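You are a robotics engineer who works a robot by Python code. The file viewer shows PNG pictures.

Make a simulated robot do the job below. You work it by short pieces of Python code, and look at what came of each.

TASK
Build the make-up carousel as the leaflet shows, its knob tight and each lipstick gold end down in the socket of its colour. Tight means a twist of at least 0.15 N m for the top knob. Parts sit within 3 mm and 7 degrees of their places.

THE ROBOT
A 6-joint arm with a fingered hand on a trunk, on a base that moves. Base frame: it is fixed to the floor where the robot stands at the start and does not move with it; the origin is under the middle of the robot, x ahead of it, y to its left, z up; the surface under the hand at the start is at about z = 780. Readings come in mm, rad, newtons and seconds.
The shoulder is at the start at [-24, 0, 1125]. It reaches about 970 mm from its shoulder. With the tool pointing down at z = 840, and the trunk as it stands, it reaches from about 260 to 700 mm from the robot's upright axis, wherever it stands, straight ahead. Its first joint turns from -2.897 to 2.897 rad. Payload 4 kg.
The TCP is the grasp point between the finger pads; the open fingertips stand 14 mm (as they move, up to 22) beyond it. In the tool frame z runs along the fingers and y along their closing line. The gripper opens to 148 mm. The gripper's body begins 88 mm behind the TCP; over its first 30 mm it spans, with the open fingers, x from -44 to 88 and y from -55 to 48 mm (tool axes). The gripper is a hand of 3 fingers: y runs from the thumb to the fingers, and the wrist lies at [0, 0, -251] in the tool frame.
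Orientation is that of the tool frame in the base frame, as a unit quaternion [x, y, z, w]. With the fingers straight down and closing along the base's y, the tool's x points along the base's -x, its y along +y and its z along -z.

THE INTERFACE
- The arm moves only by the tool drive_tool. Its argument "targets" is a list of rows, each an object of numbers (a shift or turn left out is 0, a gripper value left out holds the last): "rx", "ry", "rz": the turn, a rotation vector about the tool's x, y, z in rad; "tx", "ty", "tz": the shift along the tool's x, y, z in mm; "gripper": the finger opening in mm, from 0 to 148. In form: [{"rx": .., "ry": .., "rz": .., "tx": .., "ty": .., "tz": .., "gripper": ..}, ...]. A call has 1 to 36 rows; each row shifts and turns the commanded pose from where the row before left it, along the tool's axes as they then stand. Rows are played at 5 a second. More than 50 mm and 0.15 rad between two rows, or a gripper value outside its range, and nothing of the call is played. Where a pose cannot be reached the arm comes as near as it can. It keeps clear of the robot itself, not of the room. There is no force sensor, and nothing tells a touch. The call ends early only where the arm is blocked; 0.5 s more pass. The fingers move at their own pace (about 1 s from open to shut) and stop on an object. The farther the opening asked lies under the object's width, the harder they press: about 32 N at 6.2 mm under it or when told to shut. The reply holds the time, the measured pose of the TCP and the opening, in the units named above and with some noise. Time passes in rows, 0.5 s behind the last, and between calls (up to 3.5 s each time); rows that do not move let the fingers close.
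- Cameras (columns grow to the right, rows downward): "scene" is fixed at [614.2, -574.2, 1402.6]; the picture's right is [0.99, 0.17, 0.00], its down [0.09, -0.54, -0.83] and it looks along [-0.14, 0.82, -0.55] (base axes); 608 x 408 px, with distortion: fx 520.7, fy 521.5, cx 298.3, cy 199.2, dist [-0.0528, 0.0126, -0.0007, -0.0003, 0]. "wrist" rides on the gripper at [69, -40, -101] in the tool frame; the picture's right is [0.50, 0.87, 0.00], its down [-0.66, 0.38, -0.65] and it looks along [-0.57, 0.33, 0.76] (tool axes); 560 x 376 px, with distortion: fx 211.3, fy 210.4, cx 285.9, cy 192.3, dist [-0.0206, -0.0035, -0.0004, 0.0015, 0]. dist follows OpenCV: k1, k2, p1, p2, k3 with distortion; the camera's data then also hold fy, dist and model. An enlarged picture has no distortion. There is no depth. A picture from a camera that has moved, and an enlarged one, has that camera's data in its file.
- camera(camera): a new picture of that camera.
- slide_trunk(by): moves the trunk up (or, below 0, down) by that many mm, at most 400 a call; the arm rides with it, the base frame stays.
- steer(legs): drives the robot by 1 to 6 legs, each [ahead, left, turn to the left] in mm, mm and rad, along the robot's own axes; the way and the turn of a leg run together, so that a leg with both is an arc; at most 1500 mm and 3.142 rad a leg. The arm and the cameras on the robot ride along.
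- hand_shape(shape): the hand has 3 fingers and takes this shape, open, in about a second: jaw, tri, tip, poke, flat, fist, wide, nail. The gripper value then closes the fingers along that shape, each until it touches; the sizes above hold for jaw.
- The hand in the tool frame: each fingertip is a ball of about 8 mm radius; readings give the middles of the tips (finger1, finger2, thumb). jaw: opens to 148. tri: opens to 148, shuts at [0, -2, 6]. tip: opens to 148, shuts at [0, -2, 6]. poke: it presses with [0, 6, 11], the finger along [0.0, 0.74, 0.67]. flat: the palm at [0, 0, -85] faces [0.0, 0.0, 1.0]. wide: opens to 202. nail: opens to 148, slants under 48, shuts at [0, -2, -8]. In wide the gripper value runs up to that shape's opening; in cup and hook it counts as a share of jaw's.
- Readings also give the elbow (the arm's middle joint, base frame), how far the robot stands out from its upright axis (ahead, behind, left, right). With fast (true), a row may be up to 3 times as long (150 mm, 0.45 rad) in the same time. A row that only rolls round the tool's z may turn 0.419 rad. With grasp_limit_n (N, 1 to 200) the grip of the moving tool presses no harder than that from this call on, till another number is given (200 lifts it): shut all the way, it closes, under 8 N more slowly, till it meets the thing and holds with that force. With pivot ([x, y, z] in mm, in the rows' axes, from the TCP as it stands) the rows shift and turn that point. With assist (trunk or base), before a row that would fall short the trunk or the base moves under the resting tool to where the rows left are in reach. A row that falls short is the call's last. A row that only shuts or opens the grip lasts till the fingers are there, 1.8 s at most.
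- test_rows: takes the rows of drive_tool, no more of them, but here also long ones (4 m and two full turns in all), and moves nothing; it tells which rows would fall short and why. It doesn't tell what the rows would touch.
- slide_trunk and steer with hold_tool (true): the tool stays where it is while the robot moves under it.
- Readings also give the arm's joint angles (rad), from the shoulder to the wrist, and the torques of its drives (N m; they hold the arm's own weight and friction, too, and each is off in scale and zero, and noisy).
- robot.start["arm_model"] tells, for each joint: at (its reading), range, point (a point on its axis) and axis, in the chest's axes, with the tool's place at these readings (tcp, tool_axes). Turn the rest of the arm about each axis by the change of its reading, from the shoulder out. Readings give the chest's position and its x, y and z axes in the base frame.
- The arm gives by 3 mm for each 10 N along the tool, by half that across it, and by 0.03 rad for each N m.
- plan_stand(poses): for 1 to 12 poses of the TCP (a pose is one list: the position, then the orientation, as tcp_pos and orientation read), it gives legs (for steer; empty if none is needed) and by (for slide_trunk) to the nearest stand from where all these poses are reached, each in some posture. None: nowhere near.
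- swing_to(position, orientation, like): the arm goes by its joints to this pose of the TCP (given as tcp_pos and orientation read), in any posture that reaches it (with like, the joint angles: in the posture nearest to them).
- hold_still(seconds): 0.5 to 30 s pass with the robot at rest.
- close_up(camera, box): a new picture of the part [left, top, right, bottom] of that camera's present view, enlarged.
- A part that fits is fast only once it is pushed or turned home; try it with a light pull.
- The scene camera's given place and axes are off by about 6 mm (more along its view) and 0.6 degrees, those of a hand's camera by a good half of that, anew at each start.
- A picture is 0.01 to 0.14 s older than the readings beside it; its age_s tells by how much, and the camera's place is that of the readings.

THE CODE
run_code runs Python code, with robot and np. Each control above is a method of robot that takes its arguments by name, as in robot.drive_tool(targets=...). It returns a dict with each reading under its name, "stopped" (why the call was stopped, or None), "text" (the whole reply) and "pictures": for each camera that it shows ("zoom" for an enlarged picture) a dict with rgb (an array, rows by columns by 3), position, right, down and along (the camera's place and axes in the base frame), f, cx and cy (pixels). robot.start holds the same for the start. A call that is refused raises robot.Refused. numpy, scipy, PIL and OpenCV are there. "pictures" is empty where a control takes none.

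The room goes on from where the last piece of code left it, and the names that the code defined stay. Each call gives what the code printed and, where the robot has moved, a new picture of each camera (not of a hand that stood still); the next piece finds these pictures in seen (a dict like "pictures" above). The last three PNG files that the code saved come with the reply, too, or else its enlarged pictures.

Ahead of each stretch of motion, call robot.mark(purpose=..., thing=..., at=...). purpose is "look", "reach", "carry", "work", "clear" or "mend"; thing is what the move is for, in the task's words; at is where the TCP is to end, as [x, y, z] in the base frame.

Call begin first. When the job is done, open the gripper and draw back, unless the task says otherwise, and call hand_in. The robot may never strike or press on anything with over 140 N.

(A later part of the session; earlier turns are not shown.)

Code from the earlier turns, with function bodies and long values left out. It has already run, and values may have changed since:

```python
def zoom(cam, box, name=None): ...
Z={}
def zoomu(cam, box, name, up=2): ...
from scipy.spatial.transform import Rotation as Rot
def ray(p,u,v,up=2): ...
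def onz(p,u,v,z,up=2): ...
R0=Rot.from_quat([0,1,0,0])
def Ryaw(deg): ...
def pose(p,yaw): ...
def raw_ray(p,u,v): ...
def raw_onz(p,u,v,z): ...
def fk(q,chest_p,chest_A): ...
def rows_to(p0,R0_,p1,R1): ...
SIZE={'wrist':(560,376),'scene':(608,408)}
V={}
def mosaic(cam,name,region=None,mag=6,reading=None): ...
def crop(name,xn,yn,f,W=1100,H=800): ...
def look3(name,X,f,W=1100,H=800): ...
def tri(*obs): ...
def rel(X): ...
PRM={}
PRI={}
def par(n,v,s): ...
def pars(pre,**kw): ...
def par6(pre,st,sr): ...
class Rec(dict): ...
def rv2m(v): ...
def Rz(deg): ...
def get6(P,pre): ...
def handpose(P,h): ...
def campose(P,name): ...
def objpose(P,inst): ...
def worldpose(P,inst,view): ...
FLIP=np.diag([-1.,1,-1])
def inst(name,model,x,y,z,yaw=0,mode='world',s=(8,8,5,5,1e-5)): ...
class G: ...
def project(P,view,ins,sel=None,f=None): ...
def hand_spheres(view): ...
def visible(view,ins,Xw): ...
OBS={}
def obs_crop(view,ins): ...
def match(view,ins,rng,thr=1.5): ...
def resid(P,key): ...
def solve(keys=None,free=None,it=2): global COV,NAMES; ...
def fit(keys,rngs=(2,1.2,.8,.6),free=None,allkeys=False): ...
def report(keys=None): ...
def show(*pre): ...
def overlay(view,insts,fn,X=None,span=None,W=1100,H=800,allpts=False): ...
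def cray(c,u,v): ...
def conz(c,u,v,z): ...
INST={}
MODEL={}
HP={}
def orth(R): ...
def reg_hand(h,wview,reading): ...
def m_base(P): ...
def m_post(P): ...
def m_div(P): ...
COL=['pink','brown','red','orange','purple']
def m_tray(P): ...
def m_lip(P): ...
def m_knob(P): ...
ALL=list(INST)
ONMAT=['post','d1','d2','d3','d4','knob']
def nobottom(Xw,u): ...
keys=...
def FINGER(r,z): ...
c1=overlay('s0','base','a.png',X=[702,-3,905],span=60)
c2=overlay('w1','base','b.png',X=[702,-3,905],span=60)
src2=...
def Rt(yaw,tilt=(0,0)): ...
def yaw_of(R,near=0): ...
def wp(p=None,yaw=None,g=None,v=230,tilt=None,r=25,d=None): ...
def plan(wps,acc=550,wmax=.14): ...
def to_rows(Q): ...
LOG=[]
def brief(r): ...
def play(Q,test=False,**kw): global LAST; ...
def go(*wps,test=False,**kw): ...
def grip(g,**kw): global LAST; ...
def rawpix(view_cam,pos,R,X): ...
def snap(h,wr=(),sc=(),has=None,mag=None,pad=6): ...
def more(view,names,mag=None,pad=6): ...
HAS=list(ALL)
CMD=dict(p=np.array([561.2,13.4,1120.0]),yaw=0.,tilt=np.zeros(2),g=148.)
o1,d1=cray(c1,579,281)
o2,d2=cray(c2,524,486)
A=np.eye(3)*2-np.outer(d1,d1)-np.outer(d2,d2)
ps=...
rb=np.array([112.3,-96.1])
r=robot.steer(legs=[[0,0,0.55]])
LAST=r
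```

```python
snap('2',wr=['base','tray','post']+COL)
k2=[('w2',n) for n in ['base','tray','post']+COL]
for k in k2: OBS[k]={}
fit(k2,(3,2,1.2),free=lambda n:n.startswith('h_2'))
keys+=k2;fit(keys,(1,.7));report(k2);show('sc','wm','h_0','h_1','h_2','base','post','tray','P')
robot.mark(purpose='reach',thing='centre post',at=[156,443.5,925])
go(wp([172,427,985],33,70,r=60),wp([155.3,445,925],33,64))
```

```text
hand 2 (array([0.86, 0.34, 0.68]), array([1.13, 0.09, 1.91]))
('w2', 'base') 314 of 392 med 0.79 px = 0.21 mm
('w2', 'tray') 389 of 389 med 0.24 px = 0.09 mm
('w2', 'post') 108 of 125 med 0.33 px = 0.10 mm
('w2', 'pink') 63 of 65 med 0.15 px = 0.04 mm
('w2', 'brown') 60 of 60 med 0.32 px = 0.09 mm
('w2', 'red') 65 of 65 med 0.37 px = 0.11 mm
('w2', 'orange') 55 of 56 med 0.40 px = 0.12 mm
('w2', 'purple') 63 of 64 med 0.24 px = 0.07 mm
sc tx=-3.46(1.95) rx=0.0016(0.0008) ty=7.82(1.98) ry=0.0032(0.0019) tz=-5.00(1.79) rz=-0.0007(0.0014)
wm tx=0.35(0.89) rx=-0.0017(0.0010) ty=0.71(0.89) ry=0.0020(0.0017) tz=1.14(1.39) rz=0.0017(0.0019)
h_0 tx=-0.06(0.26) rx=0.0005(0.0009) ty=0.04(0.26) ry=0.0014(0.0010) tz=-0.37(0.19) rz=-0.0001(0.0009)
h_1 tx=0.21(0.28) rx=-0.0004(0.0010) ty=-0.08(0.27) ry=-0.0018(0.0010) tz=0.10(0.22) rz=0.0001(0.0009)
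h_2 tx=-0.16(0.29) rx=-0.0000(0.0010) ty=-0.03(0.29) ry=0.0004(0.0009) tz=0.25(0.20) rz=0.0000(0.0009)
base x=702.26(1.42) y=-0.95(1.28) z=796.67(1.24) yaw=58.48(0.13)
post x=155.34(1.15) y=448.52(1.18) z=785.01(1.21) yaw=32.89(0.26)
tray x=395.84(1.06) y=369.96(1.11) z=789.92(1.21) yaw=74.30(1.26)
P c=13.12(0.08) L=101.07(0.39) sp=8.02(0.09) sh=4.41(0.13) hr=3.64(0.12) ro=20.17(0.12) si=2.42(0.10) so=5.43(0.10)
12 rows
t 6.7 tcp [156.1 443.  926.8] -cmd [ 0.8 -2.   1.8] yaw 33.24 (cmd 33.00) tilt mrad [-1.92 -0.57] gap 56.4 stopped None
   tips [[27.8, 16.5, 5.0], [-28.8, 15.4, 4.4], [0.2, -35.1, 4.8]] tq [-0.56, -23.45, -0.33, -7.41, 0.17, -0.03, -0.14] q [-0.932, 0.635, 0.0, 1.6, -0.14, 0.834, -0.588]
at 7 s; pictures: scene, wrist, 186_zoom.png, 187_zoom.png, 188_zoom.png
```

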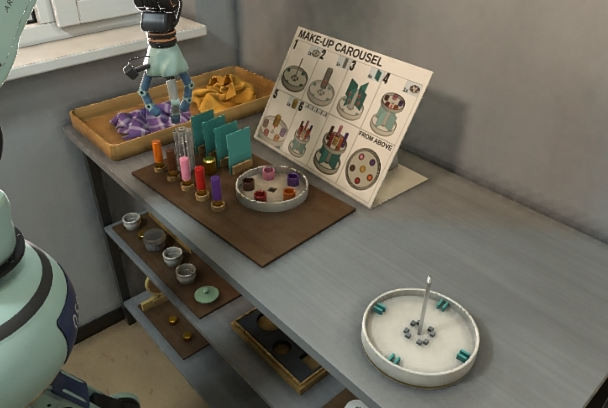

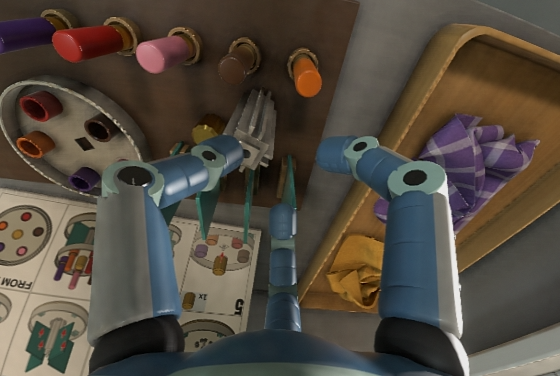

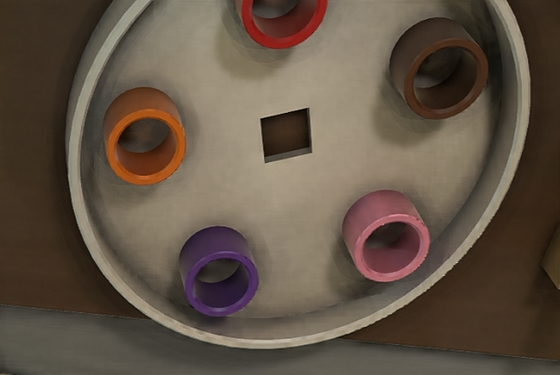

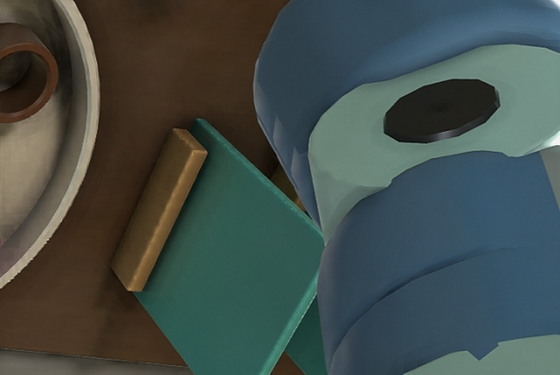

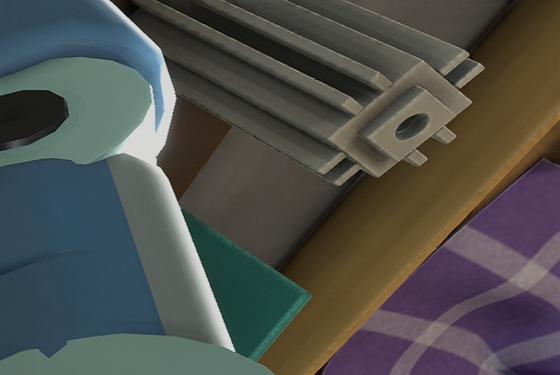

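```python
print(LAST['text'])
p=LAST['pictures']['wrist'];print({k:v for k,v in p.items() if k!='rgb'})
p=seen['wrist'];print({k:v for k,v in p.items() if k!='rgb'})
snap('3',wr=['post','orange','brown','pink','tray','d1','d2'],sc=['post'],pad=25)
mosaic('scene','s3',(115,30,215,140))
overlay('w3',['post','orange','brown','pink','d1','d2'],'a.png');overlay('s3',['post'],'b.png',X=[156,443,930],span=330);
```

```text
time_s: 6.7
tcp_pos: [156.1, 443.0, 926.8]
orientation: [-0.286, 0.958, -0.001, 0.0]
finger_gap: 56.4
shape: jaw
fingertips: [[27.8, 16.5, 5.0], [-28.8, 15.4, 4.4], [0.2, -35.1, 4.8]]
joint angles: [-0.932, 0.635, 0.0, 1.6, -0.14, 0.834, -0.588]
joint torques: [-0.56, -23.45, -0.33, -7.41, 0.17, -0.03, -0.14]
elbow: [145.6, 164.4, 1382.9]
joints allow a turn about the tool's z of: [3.491, -2.443]
trunk travel left (down, up): [-275.0, 42.0]
robot x, y, heading: [116.4, -93.8, 0.537]
stands out: [377.0, 278.0, 500.0, 260.0]
chest position: [67.4, -121.8, 1130.1]
chest axes: [[0.8508, 0.5086, -0.1322], [-0.5131, 0.8584, 0.0], [0.1135, 0.0679, 0.9912]]
Traceback (most recent call last):
  File "code22", line 3, in <module>
    p=LAST['pictures']['wrist'];print({k:v for k,v in p.items() if k!='rgb'})
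      ~~~~~~~~~~~~~~~~^^^^^^^^^
KeyError: 'wrist'
at 7 s; pictures: none, as the robot has not moved
```

```python
p=seen['wrist'];print({k:v for k,v in p.items() if k!='rgb'})
snap('3',wr=['post','orange','brown','pink','tray','d1','d2'],sc=['post'],pad=25)
mosaic('scene','s3',(115,30,215,140))
overlay('w3',['post','orange','brown','pink','d1','d2'],'a.png');overlay('s3',['post'],'b.png',X=[156,443,930],span=330);
```

```text
{'position': array([ 118.8,  372.6, 1028.3]), 'right': array([-0.89,  0.45, -0.  ]), 'down': array([0.34, 0.68, 0.65]), 'along': array([ 0.29,  0.58, -0.76]), 'f': 211.3, 'cx': 285.9, 'cy': 192.3, 'fy': 210.4, 'dist': array([-0.02, -0.  , -0.  ,  0.  ,  0.  ]), 'model': 'radial', 'age_s': 0.051}
hand 3 (array([-1.2 ,  1.01,  0.21]), array([2.03, 0.63, 0.07]))
at 7 s; pictures: a.png, b.png
```

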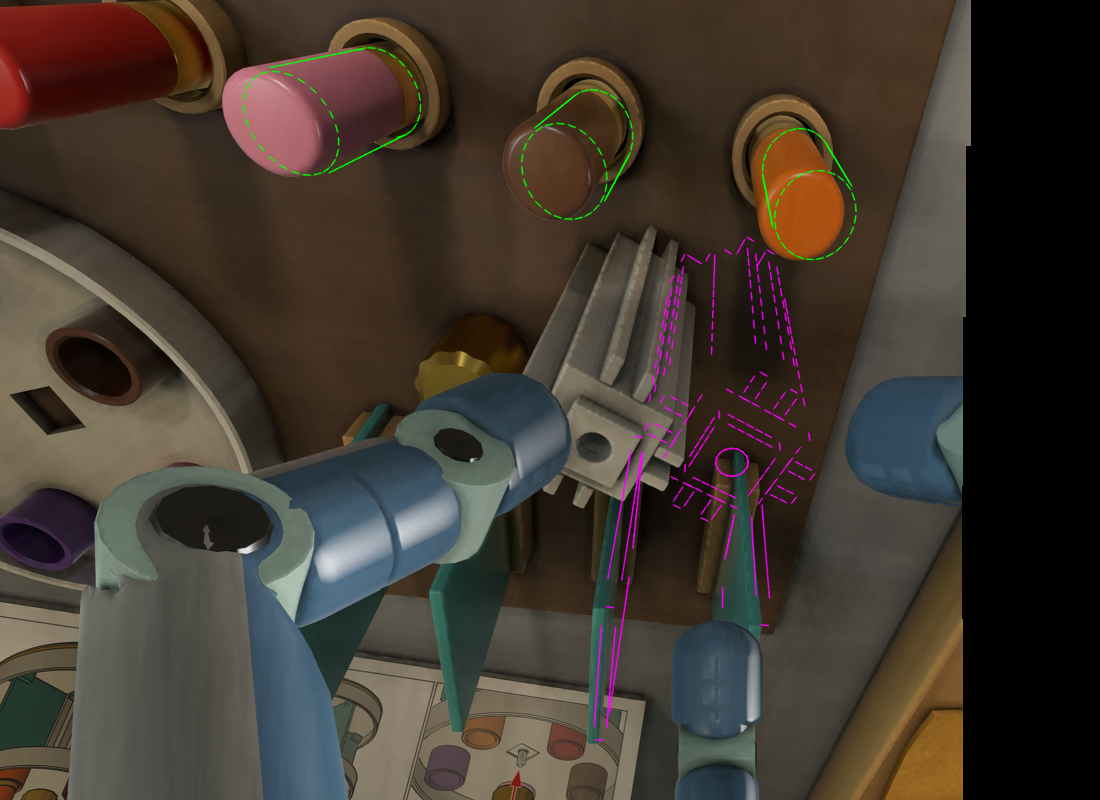

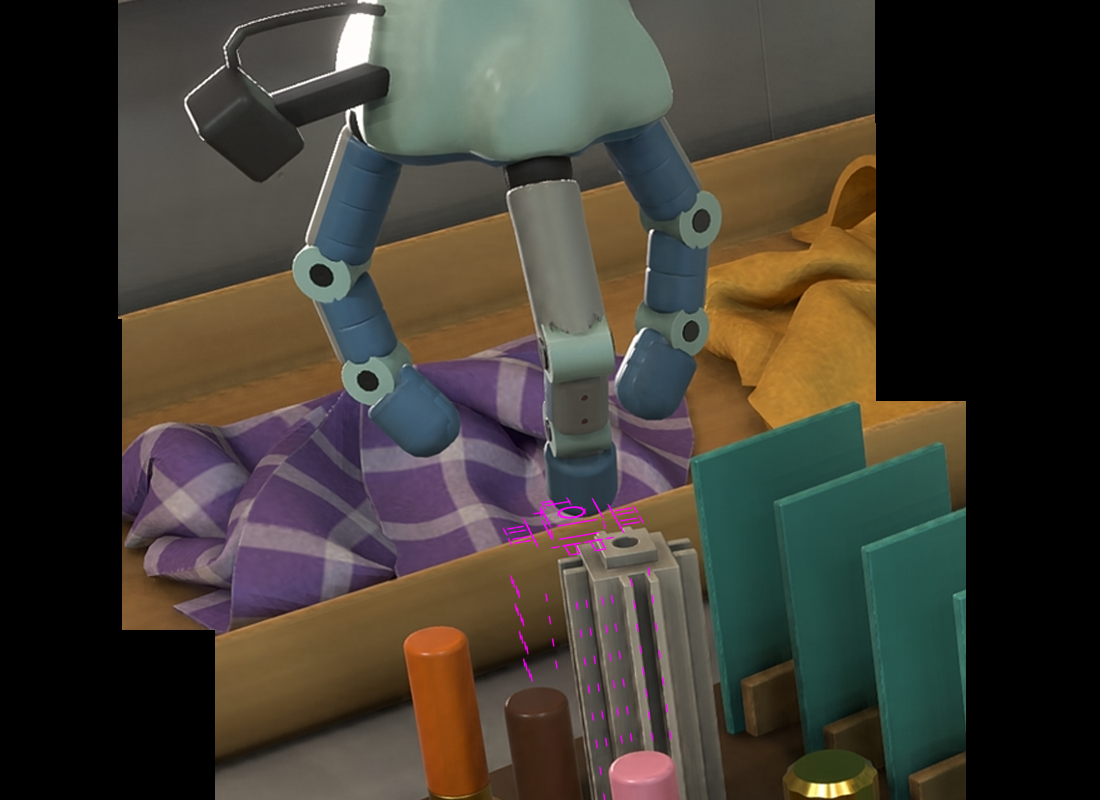

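```python
def FINGER(r,z):
    a=np.clip((82-r)/50,0,1.5)
    return [(r+1,z-1,11),(r+2+14*a,z-24+4*a,13),(76-12*a,-50+3*a,15),(42,-88,15)]
more('s3',['base','tray','d1','d2','d3','d4','knob']+COL)
c=overlay('s3',['post','d1','d2','d3','d4','tray','knob']+COL,'a.png')
overlay('s3','base','b.png')
c3=overlay('s3',['post'],'c.png',X=[170,440,850],span=170)
```

```text
at 7 s; pictures: a.png, b.png, c.png
```

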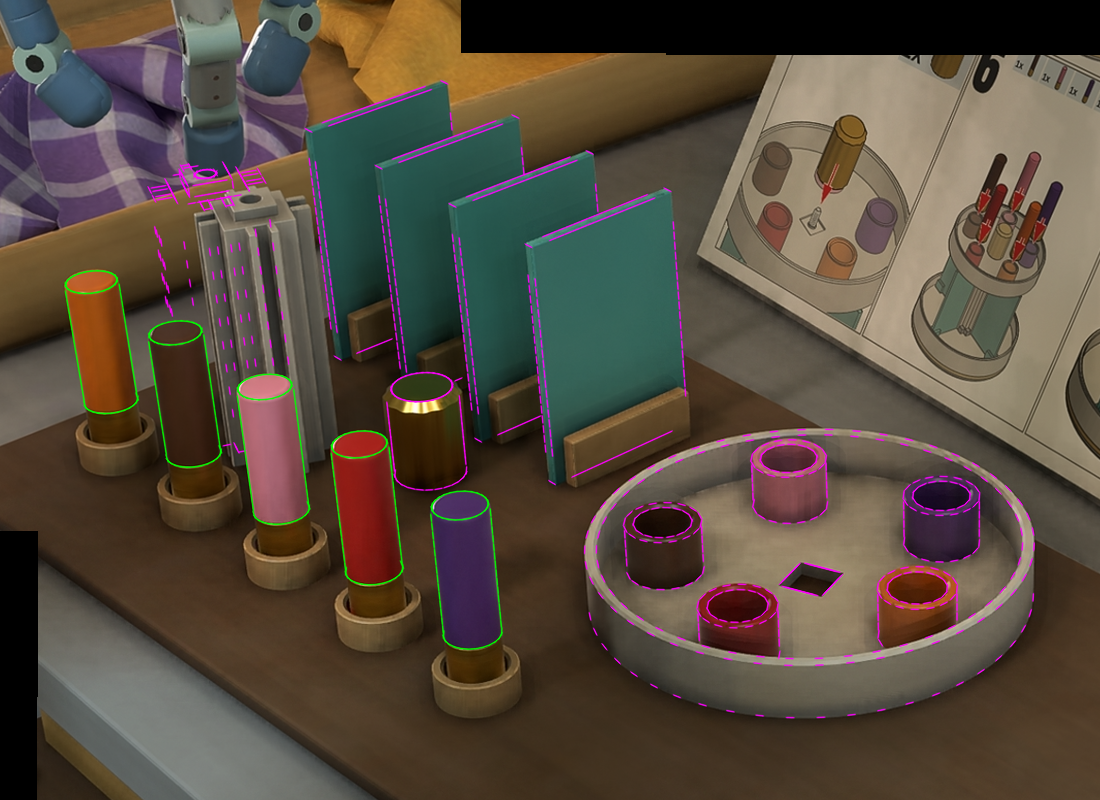

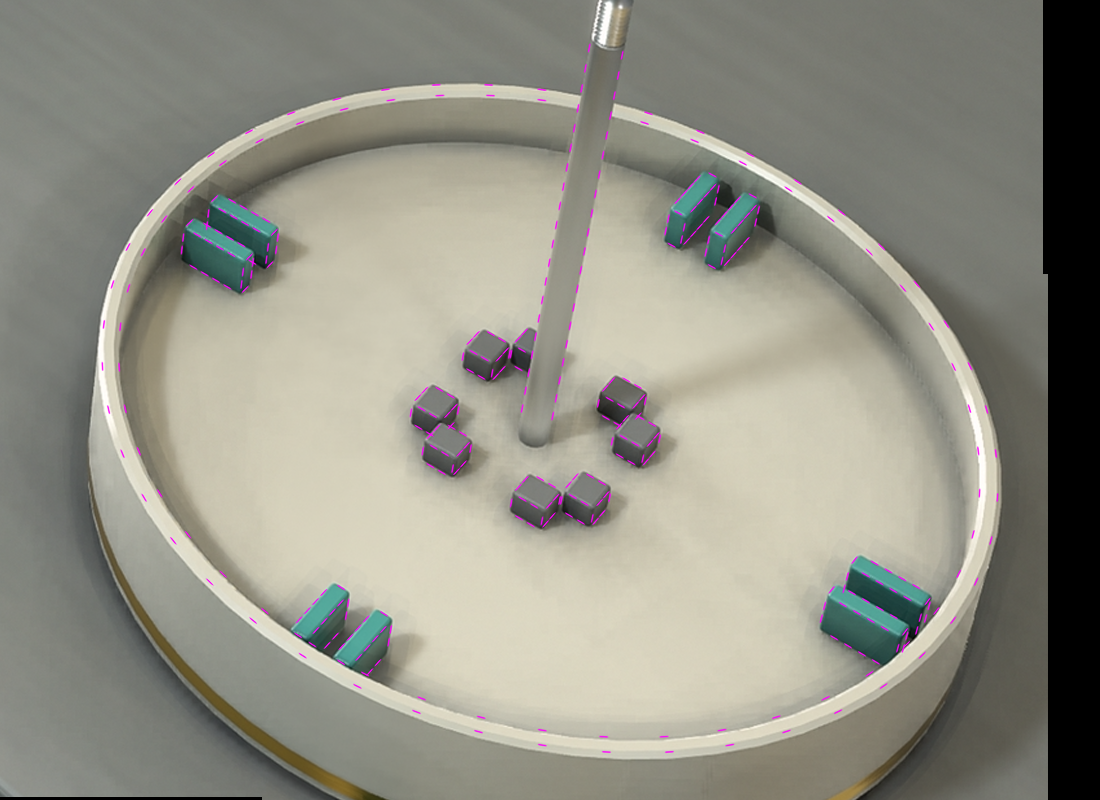

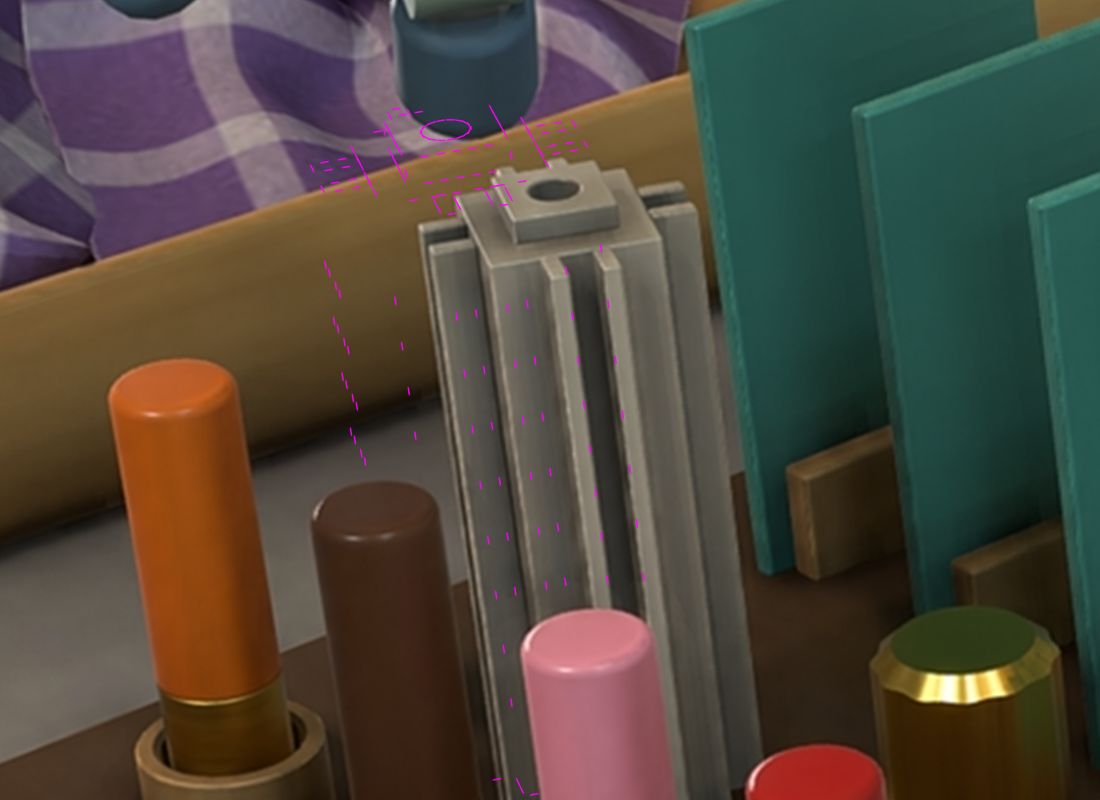

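```python
X=conz(c3,553,189,890.5);print(X)
inst('post2','post',X[0],X[1],785,32.9);ONMAT.append('post2')
HAS=[n if n!='post' else 'post2' for n in HAS];V['w3']['has']=V['s3']['has']=list(HAS)
OBS[('s3','post2')]={};fit([('s3','post2')],(2,1.2,.7),free=lambda n:n.startswith('post2'))
more('w3',['red','purple','d3'])
k3=[('w3',n) for n in ['post2','orange','brown','pink','red','tray']]
for k in k3: OBS[k]={}
PRI.update({'h_3.t'+a:(0,4) for a in 'xyz'});PRI.update({'h_3.r'+a:(0,.01) for a in 'xyz'})
fit(k3,(5,4,3,2,1.2,.7),free=lambda n:n.startswith('h_3'));report(k3);show('h_3')
keys+=k3+[('s3','post2')];fit(keys,(1,.7));report(k3);show('sc','wm','h_0','h_1','h_2','h_3','base','post','post2','P')
print(HP['3'][0])
overlay('w3',['post2','orange','brown','pink','d1','d2'],'a.png');
```

```text
[178.85 431.49 890.5 ]
('w3', 'post2') 102 of 143 med 1.61 px = 0.25 mm
('w3', 'orange') 63 of 63 med 0.90 px = 0.13 mm
('w3', 'brown') 62 of 63 med 0.98 px = 0.14 mm
('w3', 'pink') 64 of 65 med 1.03 px = 0.14 mm
('w3', 'red') 63 of 64 med 0.83 px = 0.11 mm
('w3', 'tray') 244 of 244 med 0.57 px = 0.12 mm
h_3 tx=-2.41(0.03) rx=0.0018(0.0005) ty=1.58(0.05) ry=0.0028(0.0002) tz=-1.53(0.07) rz=-0.0013(0.0001)
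('w3', 'post2') 132 of 147 med 1.59 px = 0.25 mm
('w3', 'orange') 62 of 63 med 0.28 px = 0.04 mm
('w3', 'brown') 63 of 63 med 0.37 px = 0.05 mm
('w3', 'pink') 64 of 65 med 0.73 px = 0.10 mm
('w3', 'red') 63 of 64 med 0.58 px = 0.07 mm
('w3', 'tray') 245 of 245 med 0.48 px = 0.10 mm
sc tx=-4.46(1.87) rx=0.0011(0.0007) ty=8.27(1.87) ry=0.0039(0.0018) tz=-4.75(1.72) rz=-0.0010(0.0013)
wm tx=0.82(0.87) rx=-0.0022(0.0010) ty=0.62(0.87) ry=0.0019(0.0016) tz=1.32(1.36) rz=0.0018(0.0018)
h_0 tx=-0.08(0.26) rx=0.0004(0.0009) ty=0.05(0.26) ry=0.0012(0.0009) tz=-0.43(0.19) rz=-0.0002(0.0009)
h_1 tx=0.23(0.27) rx=-0.0004(0.0009) ty=-0.07(0.27) ry=-0.0017(0.0010) tz=0.13(0.21) rz=0.0001(0.0009)
h_2 tx=-0.14(0.28) rx=0.0001(0.0010) ty=-0.07(0.28) ry=0.0004(0.0009) tz=0.28(0.19) rz=0.0000(0.0009)
h_3 tx=-2.14(0.93) rx=0.0015(0.0011) ty=1.54(0.86) ry=0.0036(0.0011) tz=-1.47(0.52) rz=-0.0005(0.0009)
base x=701.83(1.37) y=-0.98(1.26) z=796.93(1.19) yaw=58.48(0.13)
post x=154.93(1.11) y=449.29(1.14) z=784.98(1.17) yaw=33.37(0.29)
post2 x=178.58(1.07) y=431.48(1.10) z=785.12(1.17) yaw=32.70(0.21)
P c=13.18(0.05) L=100.45(0.30) sp=7.99(0.07) sh=4.33(0.12) hr=3.82(0.12) ro=20.14(0.07) si=2.23(0.07) so=5.59(0.05)
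[155.5  443.51 926.9 ]
at 7 s; pictures: a.png
```

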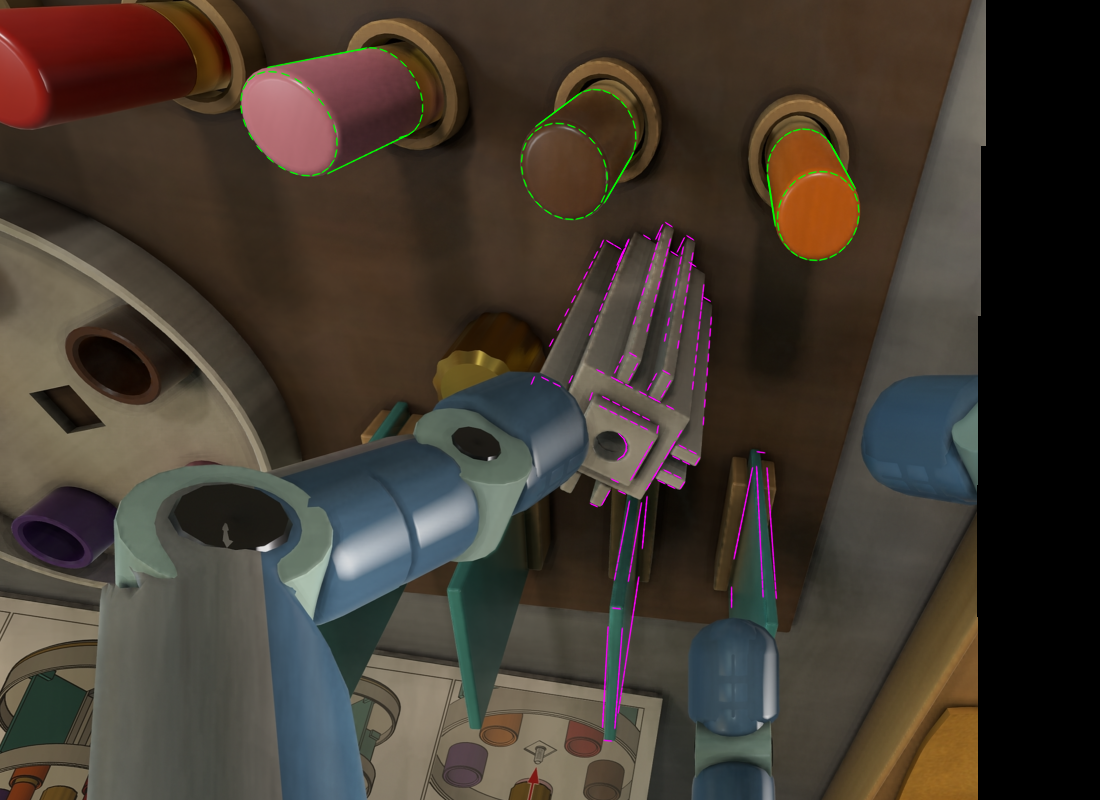

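```python
def truth(h):
    p,R=handpose(PRM,h);R=Rot.from_matrix(R);y=yaw_of(R,CMD['yaw']);return p,y,(R*Ryaw(y).inv()).as_rotvec()[:2]
def xyz(n): return np.array([PRM[n+'.x'],PRM[n+'.y'],PRM[n+'.z']])
def play(Q,test=False,settle=0,**kw):
    global LAST
    Q=np.vstack([Q]+[Q[-1:]]*settle);rows=to_rows(Q)
    for i in range(0,len(rows),36):
        if test: print(len(rows),'rows',robot.test_rows(targets=rows[i:i+36])['text'][:400]);return
        r=robot.drive_tool(targets=rows[i:i+36],**kw);LAST=r;q=Q[min(i+36,len(rows))]
        CMD.update(p=q[:3].copy(),yaw=float(q[3]),tilt=q[4:6].copy(),g=float(q[6]));LOG.append((dict(CMD),{k:v for k,v in r.items() if k!='pictures'}))
        if r['stopped']: print(r['text']);break
    print(len(rows),'rows');brief(r);return r
p,y,tl=truth('3');d=np.r_[xyz('post2')[:2],909]-p;print(p,y,tl,d)
robot.mark(purpose='reach',thing='centre post',at=[178.6,431.5,909])
go(wp(d=d,yaw=CMD['yaw']+32.7-y,v=80),settle=2)
snap('4',wr=['post2','orange','brown','pink','red','tray'],pad=8)
k4=[('w4',n) for n in ['post2','orange','brown','pink','red','tray']]
for k in k4: OBS[k]={}
PRI.update({'h_4.t'+a:(0,4) for a in 'xyz'});PRI.update({'h_4.r'+a:(0,.01) for a in 'xyz'})
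fit(k4,(4,3,2,1.2,.7),free=lambda n:n.startswith('h_4'));report(k4);show('h_4');print(truth('4'),xyz('post2'))
overlay('w4',['post2','orange','brown'],'a.png');
```

```text
[153.36 445.04 925.43] 33.22073537586008 [0. 0.] [ 25.22 -13.56 -16.43]
5 rows
t 7.9 tcp [181.2 430.1 910.4] -cmd [ 0.68 -1.34  1.83] yaw 32.77 (cmd 32.48) tilt mrad [0.79 4.4 ] gap 63.3 stopped None
   tips [[34.5, 19.6, 5.9], [-34.1, 19.2, 6.7], [0.2, -40.4, 6.7]] tq [-1.05, -22.51, -0.37, -7.71, -0.07, 0.11, -0.03] q [-0.878, 0.634, 0.0, 1.651, -0.141, 0.777, -0.628]
hand 4 (array([-0.39,  0.1 , -0.07]), array([ 1.39, -1.05, -0.67]))
('w4', 'post2') 213 of 217 med 1.77 px = 0.26 mm
('w4', 'orange') 63 of 64 med 0.27 px = 0.04 mm
('w4', 'brown') 63 of 63 med 0.81 px = 0.10 mm
('w4', 'pink') 63 of 64 med 0.66 px = 0.08 mm
('w4', 'red') 65 of 65 med 0.45 px = 0.05 mm
('w4', 'tray') 205 of 206 med 0.58 px = 0.12 mm
h_4 tx=-1.68(0.02) rx=0.0014(0.0005) ty=0.92(0.04) ry=0.0012(0.0002) tz=-1.80(0.05) rz=0.0001(0.0001)
(array([179.32, 431.07, 908.57]), np.float64(32.740024166157866), array([0., 0.])) [178.58 431.48 785.12]
at 8 s; pictures: scene, wrist, a.png
```

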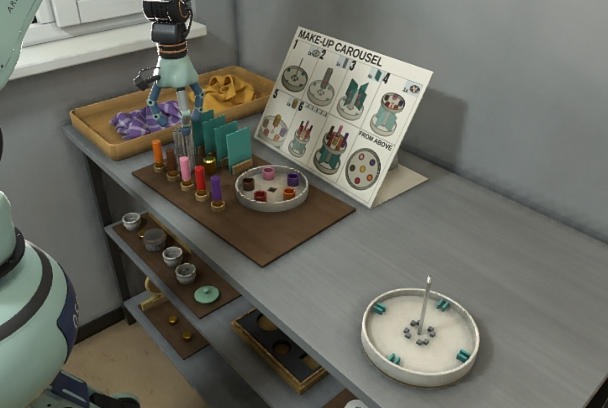

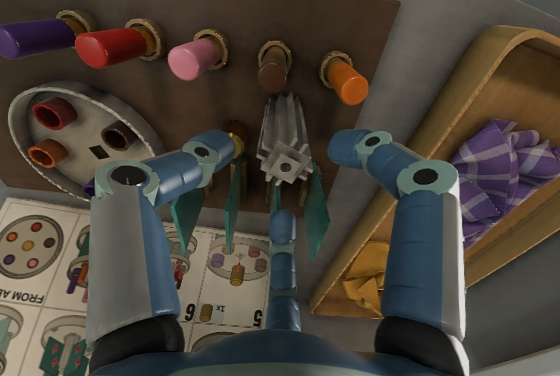

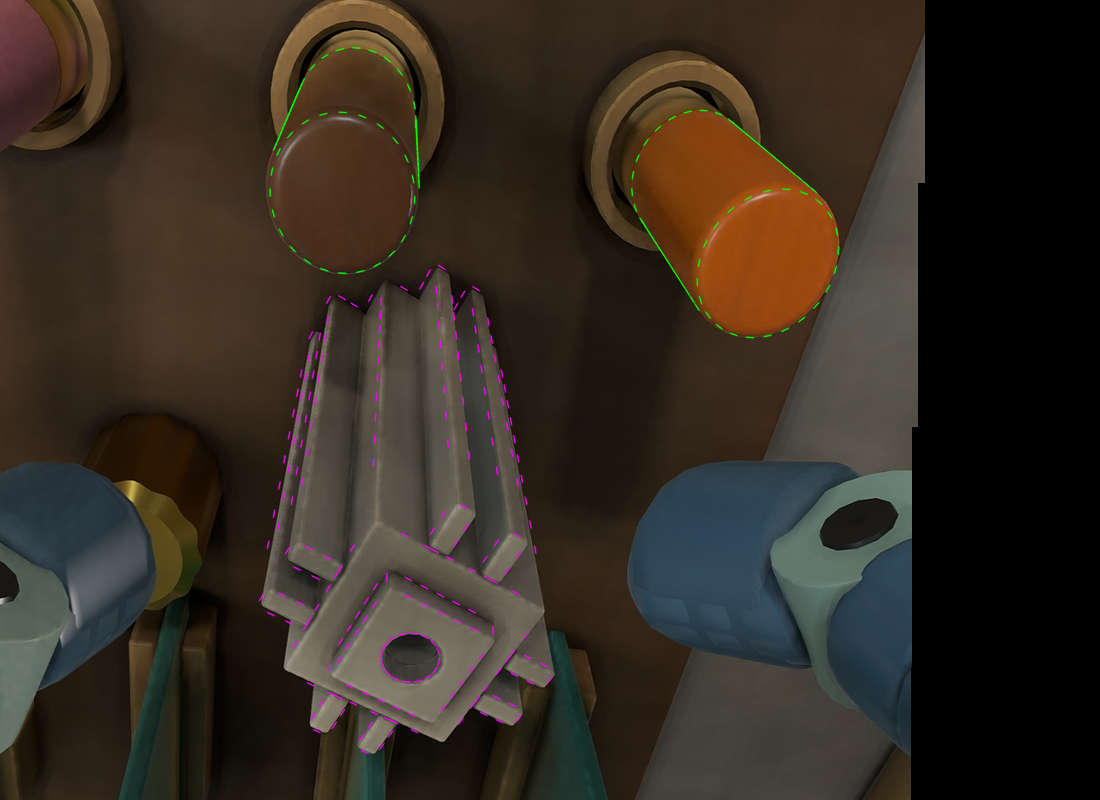

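```python
def m_post(P):
    g=G();L=P['P.L'];c=P['P.c']
    g.box([0,0,L/2],[c,c,L/2],n=(10,10,10));g.box([0,0,L+P['P.sh']/2],[P['P.sp'],P['P.sp'],P['P.sh']/2],n=(8,8,1));g.circ(0,0,L+P['P.sh'],P['P.hr'],20)
    for k in range(4):
        for s in(-1,1): g.box([(c+P['P.ro'])/2,s*(P['P.si']+P['P.so'])/2,L/2],[(P['P.ro']-c)/2,(P['P.so']-P['P.si'])/2,L/2],90*k,n=(4,2,6))
    g.segs=[q for q in g.segs if not (abs(q[0][2]-q[1][2])>50 and abs(max(abs(q[0][0]),abs(q[0][1]))-c)<1e-6 and min(abs(q[0][0]),abs(q[0][1]))<c-2)]
    return g
MODEL['post']=m_post
for n,v in dict(si=2.55,so=5.35,ro=19.9,c=13.).items(): PRM['P.'+n]=v;PRI['P.'+n]=(v,.02)
for h in '34': PRI.update({'h_%s.t%s'%(h,a):(0,.5) for a in 'xyz'});PRI.update({'h_%s.r%s'%(h,a):(0,.0015) for a in 'xyz'})
for h in '012': PRI.update({'h_%s.t%s'%(h,a):(0,.5) for a in 'xyz'})
keys+=k4;fit(keys,(.8,.6,.5));report(k3+k4);show('sc','wm','h_0','h_1','h_2','h_3','h_4','base','post2','mat','P','D','L','T','B');print(truth('4'))
overlay('w4',['post2'],'a.png');
```

```text
('w3', 'post2') 213 of 216 med 0.43 px = 0.06 mm
('w3', 'orange') 60 of 63 med 0.29 px = 0.04 mm
('w3', 'brown') 59 of 63 med 0.33 px = 0.05 mm
('w3', 'pink') 62 of 65 med 0.53 px = 0.07 mm
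('w3', 'red') 61 of 64 med 0.40 px = 0.05 mm
('w3', 'tray') 245 of 245 med 0.37 px = 0.08 mm
('w4', 'post2') 300 of 300 med 0.54 px = 0.07 mm
('w4', 'orange') 62 of 64 med 0.30 px = 0.04 mm
('w4', 'brown') 61 of 63 med 0.40 px = 0.05 mm
('w4', 'pink') 61 of 64 med 0.30 px = 0.04 mm
('w4', 'red') 64 of 65 med 0.40 px = 0.05 mm
('w4', 'tray') 211 of 212 med 0.47 px = 0.09 mm
sc tx=-6.04(1.24) rx=0.0014(0.0007) ty=11.48(1.33) ry=0.0043(0.0012) tz=-7.51(1.39) rz=-0.0009(0.0009)
wm tx=1.05(0.94) rx=-0.0020(0.0007) ty=0.81(1.01) ry=0.0026(0.0011) tz=3.03(1.17) rz=0.0031(0.0012)
h_0 tx=0.07(0.37) rx=-0.0004(0.0008) ty=-0.09(0.36) ry=0.0002(0.0008) tz=-0.29(0.26) rz=-0.0001(0.0007)
h_1 tx=0.24(0.40) rx=-0.0009(0.0008) ty=0.08(0.37) ry=-0.0018(0.0009) tz=0.12(0.29) rz=0.0005(0.0007)
h_2 tx=0.16(0.35) rx=-0.0003(0.0008) ty=-0.42(0.36) ry=-0.0007(0.0008) tz=0.50(0.25) rz=0.0000(0.0007)
h_3 tx=-0.41(0.33) rx=0.0007(0.0008) ty=0.40(0.34) ry=0.0027(0.0008) tz=-0.09(0.27) rz=-0.0005(0.0007)
h_4 tx=-0.09(0.31) rx=0.0003(0.0008) ty=-0.15(0.32) ry=0.0002(0.0007) tz=-0.36(0.28) rz=-0.0001(0.0007)
base x=700.06(1.08) y=-0.57(1.29) z=797.55(1.17) yaw=58.45(0.09)
post2 x=179.53(1.09) y=430.60(0.99) z=785.72(1.14) yaw=32.04(0.12)
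mat z=785.68(1.13)
P c=12.9738(0.0166) L=99.61(0.17) sp=7.96(0.03) sh=4.42(0.07) hr=3.85(0.05) ro=19.9120(0.0180) si=2.5362(0.0174) so=5.3490(0.0171)
D w=31.72(0.10) t=2.0611(0.0252) h=97.62(0.27)
L r=9.52(0.01) h=74.44(0.16) g=24.08(0.15)
T R=78.07(0.09) Ri=74.01(0.09) H=16.01(0.08) fl=4.87(0.13) hs=8.46(0.05) sR=52.08(0.06) so=13.46(0.03) si=10.10(0.04) sh=19.23(0.08) a0=36.07(0.80)
B pa=16.73(0.06) pb=9.89(0.07) ph=5.15(0.19) pw=3.32(0.04) g0=64.23(0.12) g1=78.84(0.15) gy=4.61(0.05) gw=1.83(0.05) gh=9.24(0.18) rr=2.96(0.05) R=86.00(0.12) Ri=81.99(0.11) H=12.67(0.17)
(array([180.91, 430.  , 910.01]), np.float64(32.73123410162353), array([0., 0.]))
at 8 s; pictures: a.png
```

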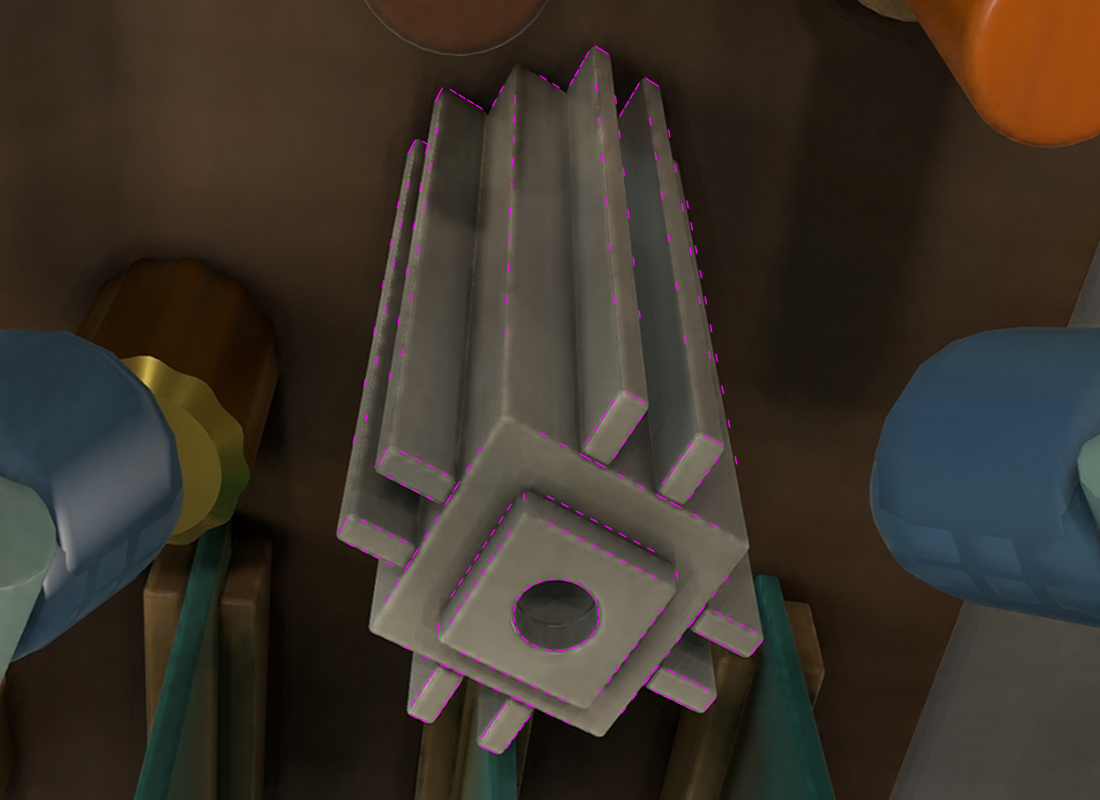

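```python
p,y,tl=truth('4');d=np.r_[xyz('post2')[:2],880]-p
robot.mark(purpose='reach',thing='centre post',at=[179.5,430.6,880])
Q=plan([wp(d=[d[0],d[1],-8],yaw=CMD['yaw']+32.05-y,v=45,r=4),wp(d=[0,0,d[2]+8],v=45)]);Q[1:,6]=52
play(Q)
grip(0)
snap('5',wr=['post2','orange','brown','pink'],sc=['post2'],pad=8)
overlay('w5',['post2'],'a.png',X=[179.5,430.6,865],span=130);overlay('s5',['post2'],'b.png',X=[179.5,430.6,860],span=200);
```

```text
4 rows
t 9.1 tcp [179.7 429.7 879.9] -cmd [ 0.57 -2.34  1.34] yaw 32.16 (cmd 31.80) tilt mrad [1.37 2.48] gap 52.7 stopped None
   tips [[28.4, 16.7, 6.5], [-29.1, 17.1, 6.2], [0.4, -34.1, 6.4]] tq [-0.51, -23.79, -0.37, -6.69, 0.07, 0.0, -0.03] q [-0.874, 0.691, 0.0, 1.651, -0.15, 0.721, -0.611]
t 10.6 tcp [179.6 429.6 880. ] -cmd [ 0.47 -2.44  1.44] yaw 32.16 (cmd 31.80) tilt mrad [1.37 2.48] gap 31.3 stopped None
   tips [[18.0, 9.6, 3.7], [-18.5, 10.8, 4.1], [-0.6, -18.6, 3.4]] tq [-0.72, -23.92, -0.19, -7.18, 0.08, 0.05, -0.1] q [-0.874, 0.691, 0.0, 1.651, -0.15, 0.719, -0.611]
hand 5 (array([ 0.91,  1.42, -1.45]), array([0.1 , 1.75, 1.81]))
at 11 s; pictures: scene, wrist, a.png, b.png
```

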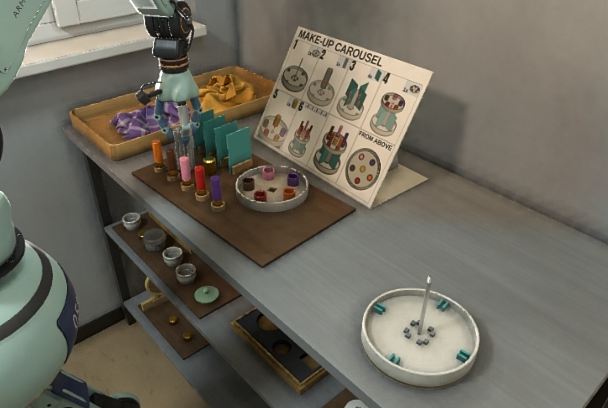

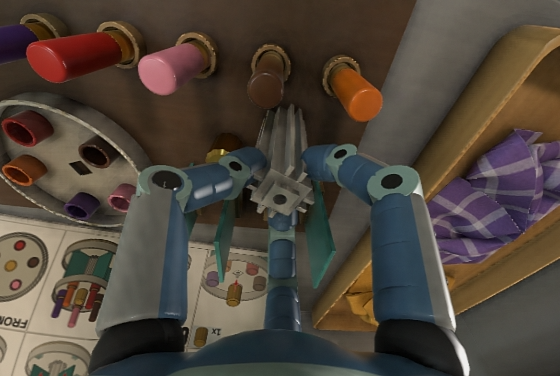

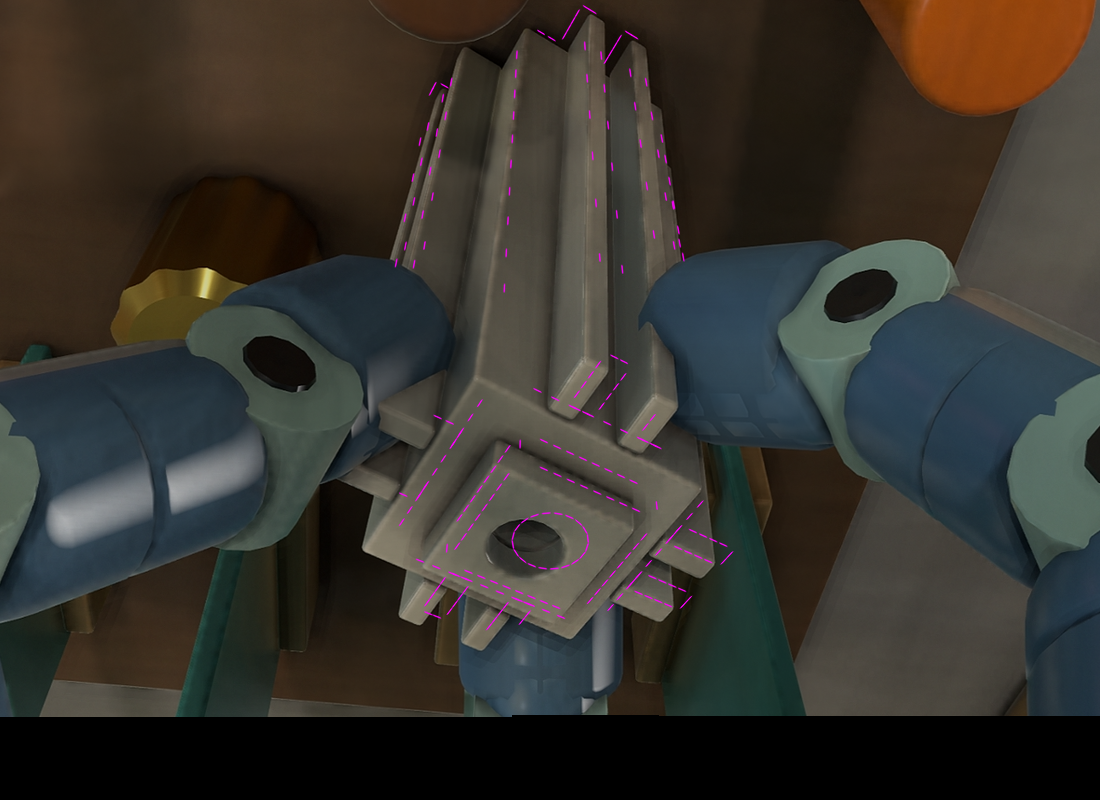

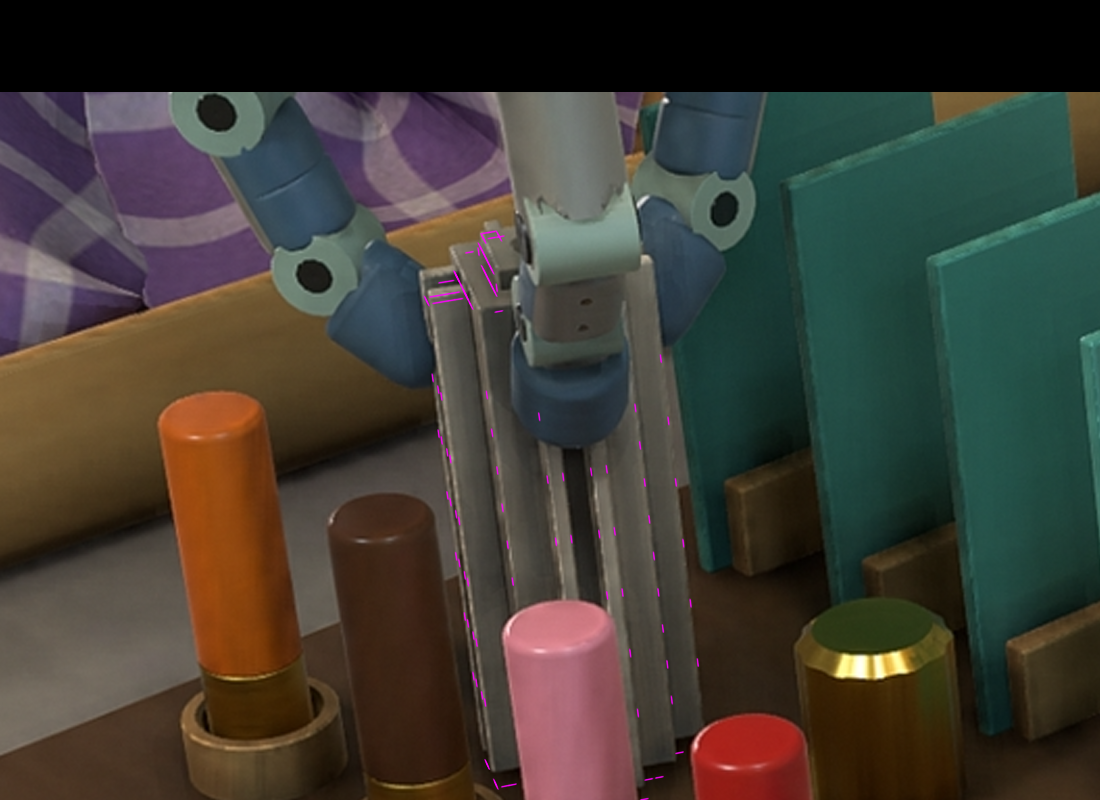

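```python
def loosen(h,st=.6,sr=.0018):
    PRI.update({'h_%s.t%s'%(h,a):(0,st) for a in 'xyz'});PRI.update({'h_%s.r%s'%(h,a):(0,sr) for a in 'xyz'})
def split_R(R):
    z=R[:,2];ax=np.cross([0,0,1.],z);s=np.linalg.norm(ax);rv=ax/s*np.arctan2(s,z[2]) if s>1e-9 else np.zeros(3)
    M=rv2m(-rv)@R;return np.degrees(np.arctan2(M[1,0],M[0,0])),rv[:2]
def to_hand(src,name,h,s=(4,4,4,5,.08)):
    t,R=worldpose(PRM,src,'w'+h);p,Rh=handpose(PRM,h);Rh=Rh@FLIP;t=Rh.T@(t-p);y,tl=split_R(Rh.T@R)
    inst(name,INST[src]['model'],*t,y,mode='hand',s=s);PRM[name+'.ax'],PRM[name+'.ay']=tl
def to_world(src,name,h,s=(4,4,4,5,.03)):
    t,R=worldpose(PRM,src,'w'+h);y,tl=split_R(R)
    inst(name,INST[src]['model'],*t,y,s=s);PRM[name+'.ax'],PRM[name+'.ay']=tl
def swap(old,new,*views):
    global HAS
    HAS=[new if n==old else n for n in HAS]
    for v in views: V[v]['has']=[new if n==old else n for n in V[v]['has']]
def addobs(view,names):
    ks=[(view,n) for n in names]
    for k in ks:
        OBS.setdefault(k,{})
    return ks
def pre(*ps): return lambda n:n.split('.')[0] in ps
loosen('5');k5=addobs('w5',['orange','brown','pink']);fit(k5,(2,1.2,.7),free=pre('h_5'));report(k5);show('h_5')
to_hand('post2','postH','5');swap('post2','postH','w5','s5')
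kp=addobs('w5',['postH'])+addobs('s5',['postH'])
PRM['postH.z']+=2;PRM['postH.ax']=.02
fit(kp,(3,2.5,2,1.5,1,.7,.5),free=pre('postH'));report(kp);show('postH')
overlay('w5',['postH'],'a.png',X=[179.5,430.6,865],span=130);overlay('s5',['postH'],'b.png',X=[179.5,430.6,840],span=200);
```

```text
('w5', 'orange') 63 of 64 med 0.64 px = 0.07 mm
('w5', 'brown') 62 of 63 med 0.88 px = 0.10 mm
('w5', 'pink') 63 of 64 med 0.73 px = 0.08 mm
h_5 tx=-0.37(0.03) rx=0.0034(0.0006) ty=0.72(0.03) ry=0.0003(0.0006) tz=-0.21(0.06) rz=-0.0000(0.0003)
('w5', 'postH') 261 of 262 med 0.61 px = 0.07 mm
('s5', 'postH') 126 of 129 med 0.27 px = 0.10 mm
postH x=-0.15(0.09) y=1.30(0.07) z=-91.19(0.08) yaw=-0.51(0.11) ax=0.0328(0.0008) ay=0.0001(0.0010)
at 11 s; pictures: a.png, b.png
```

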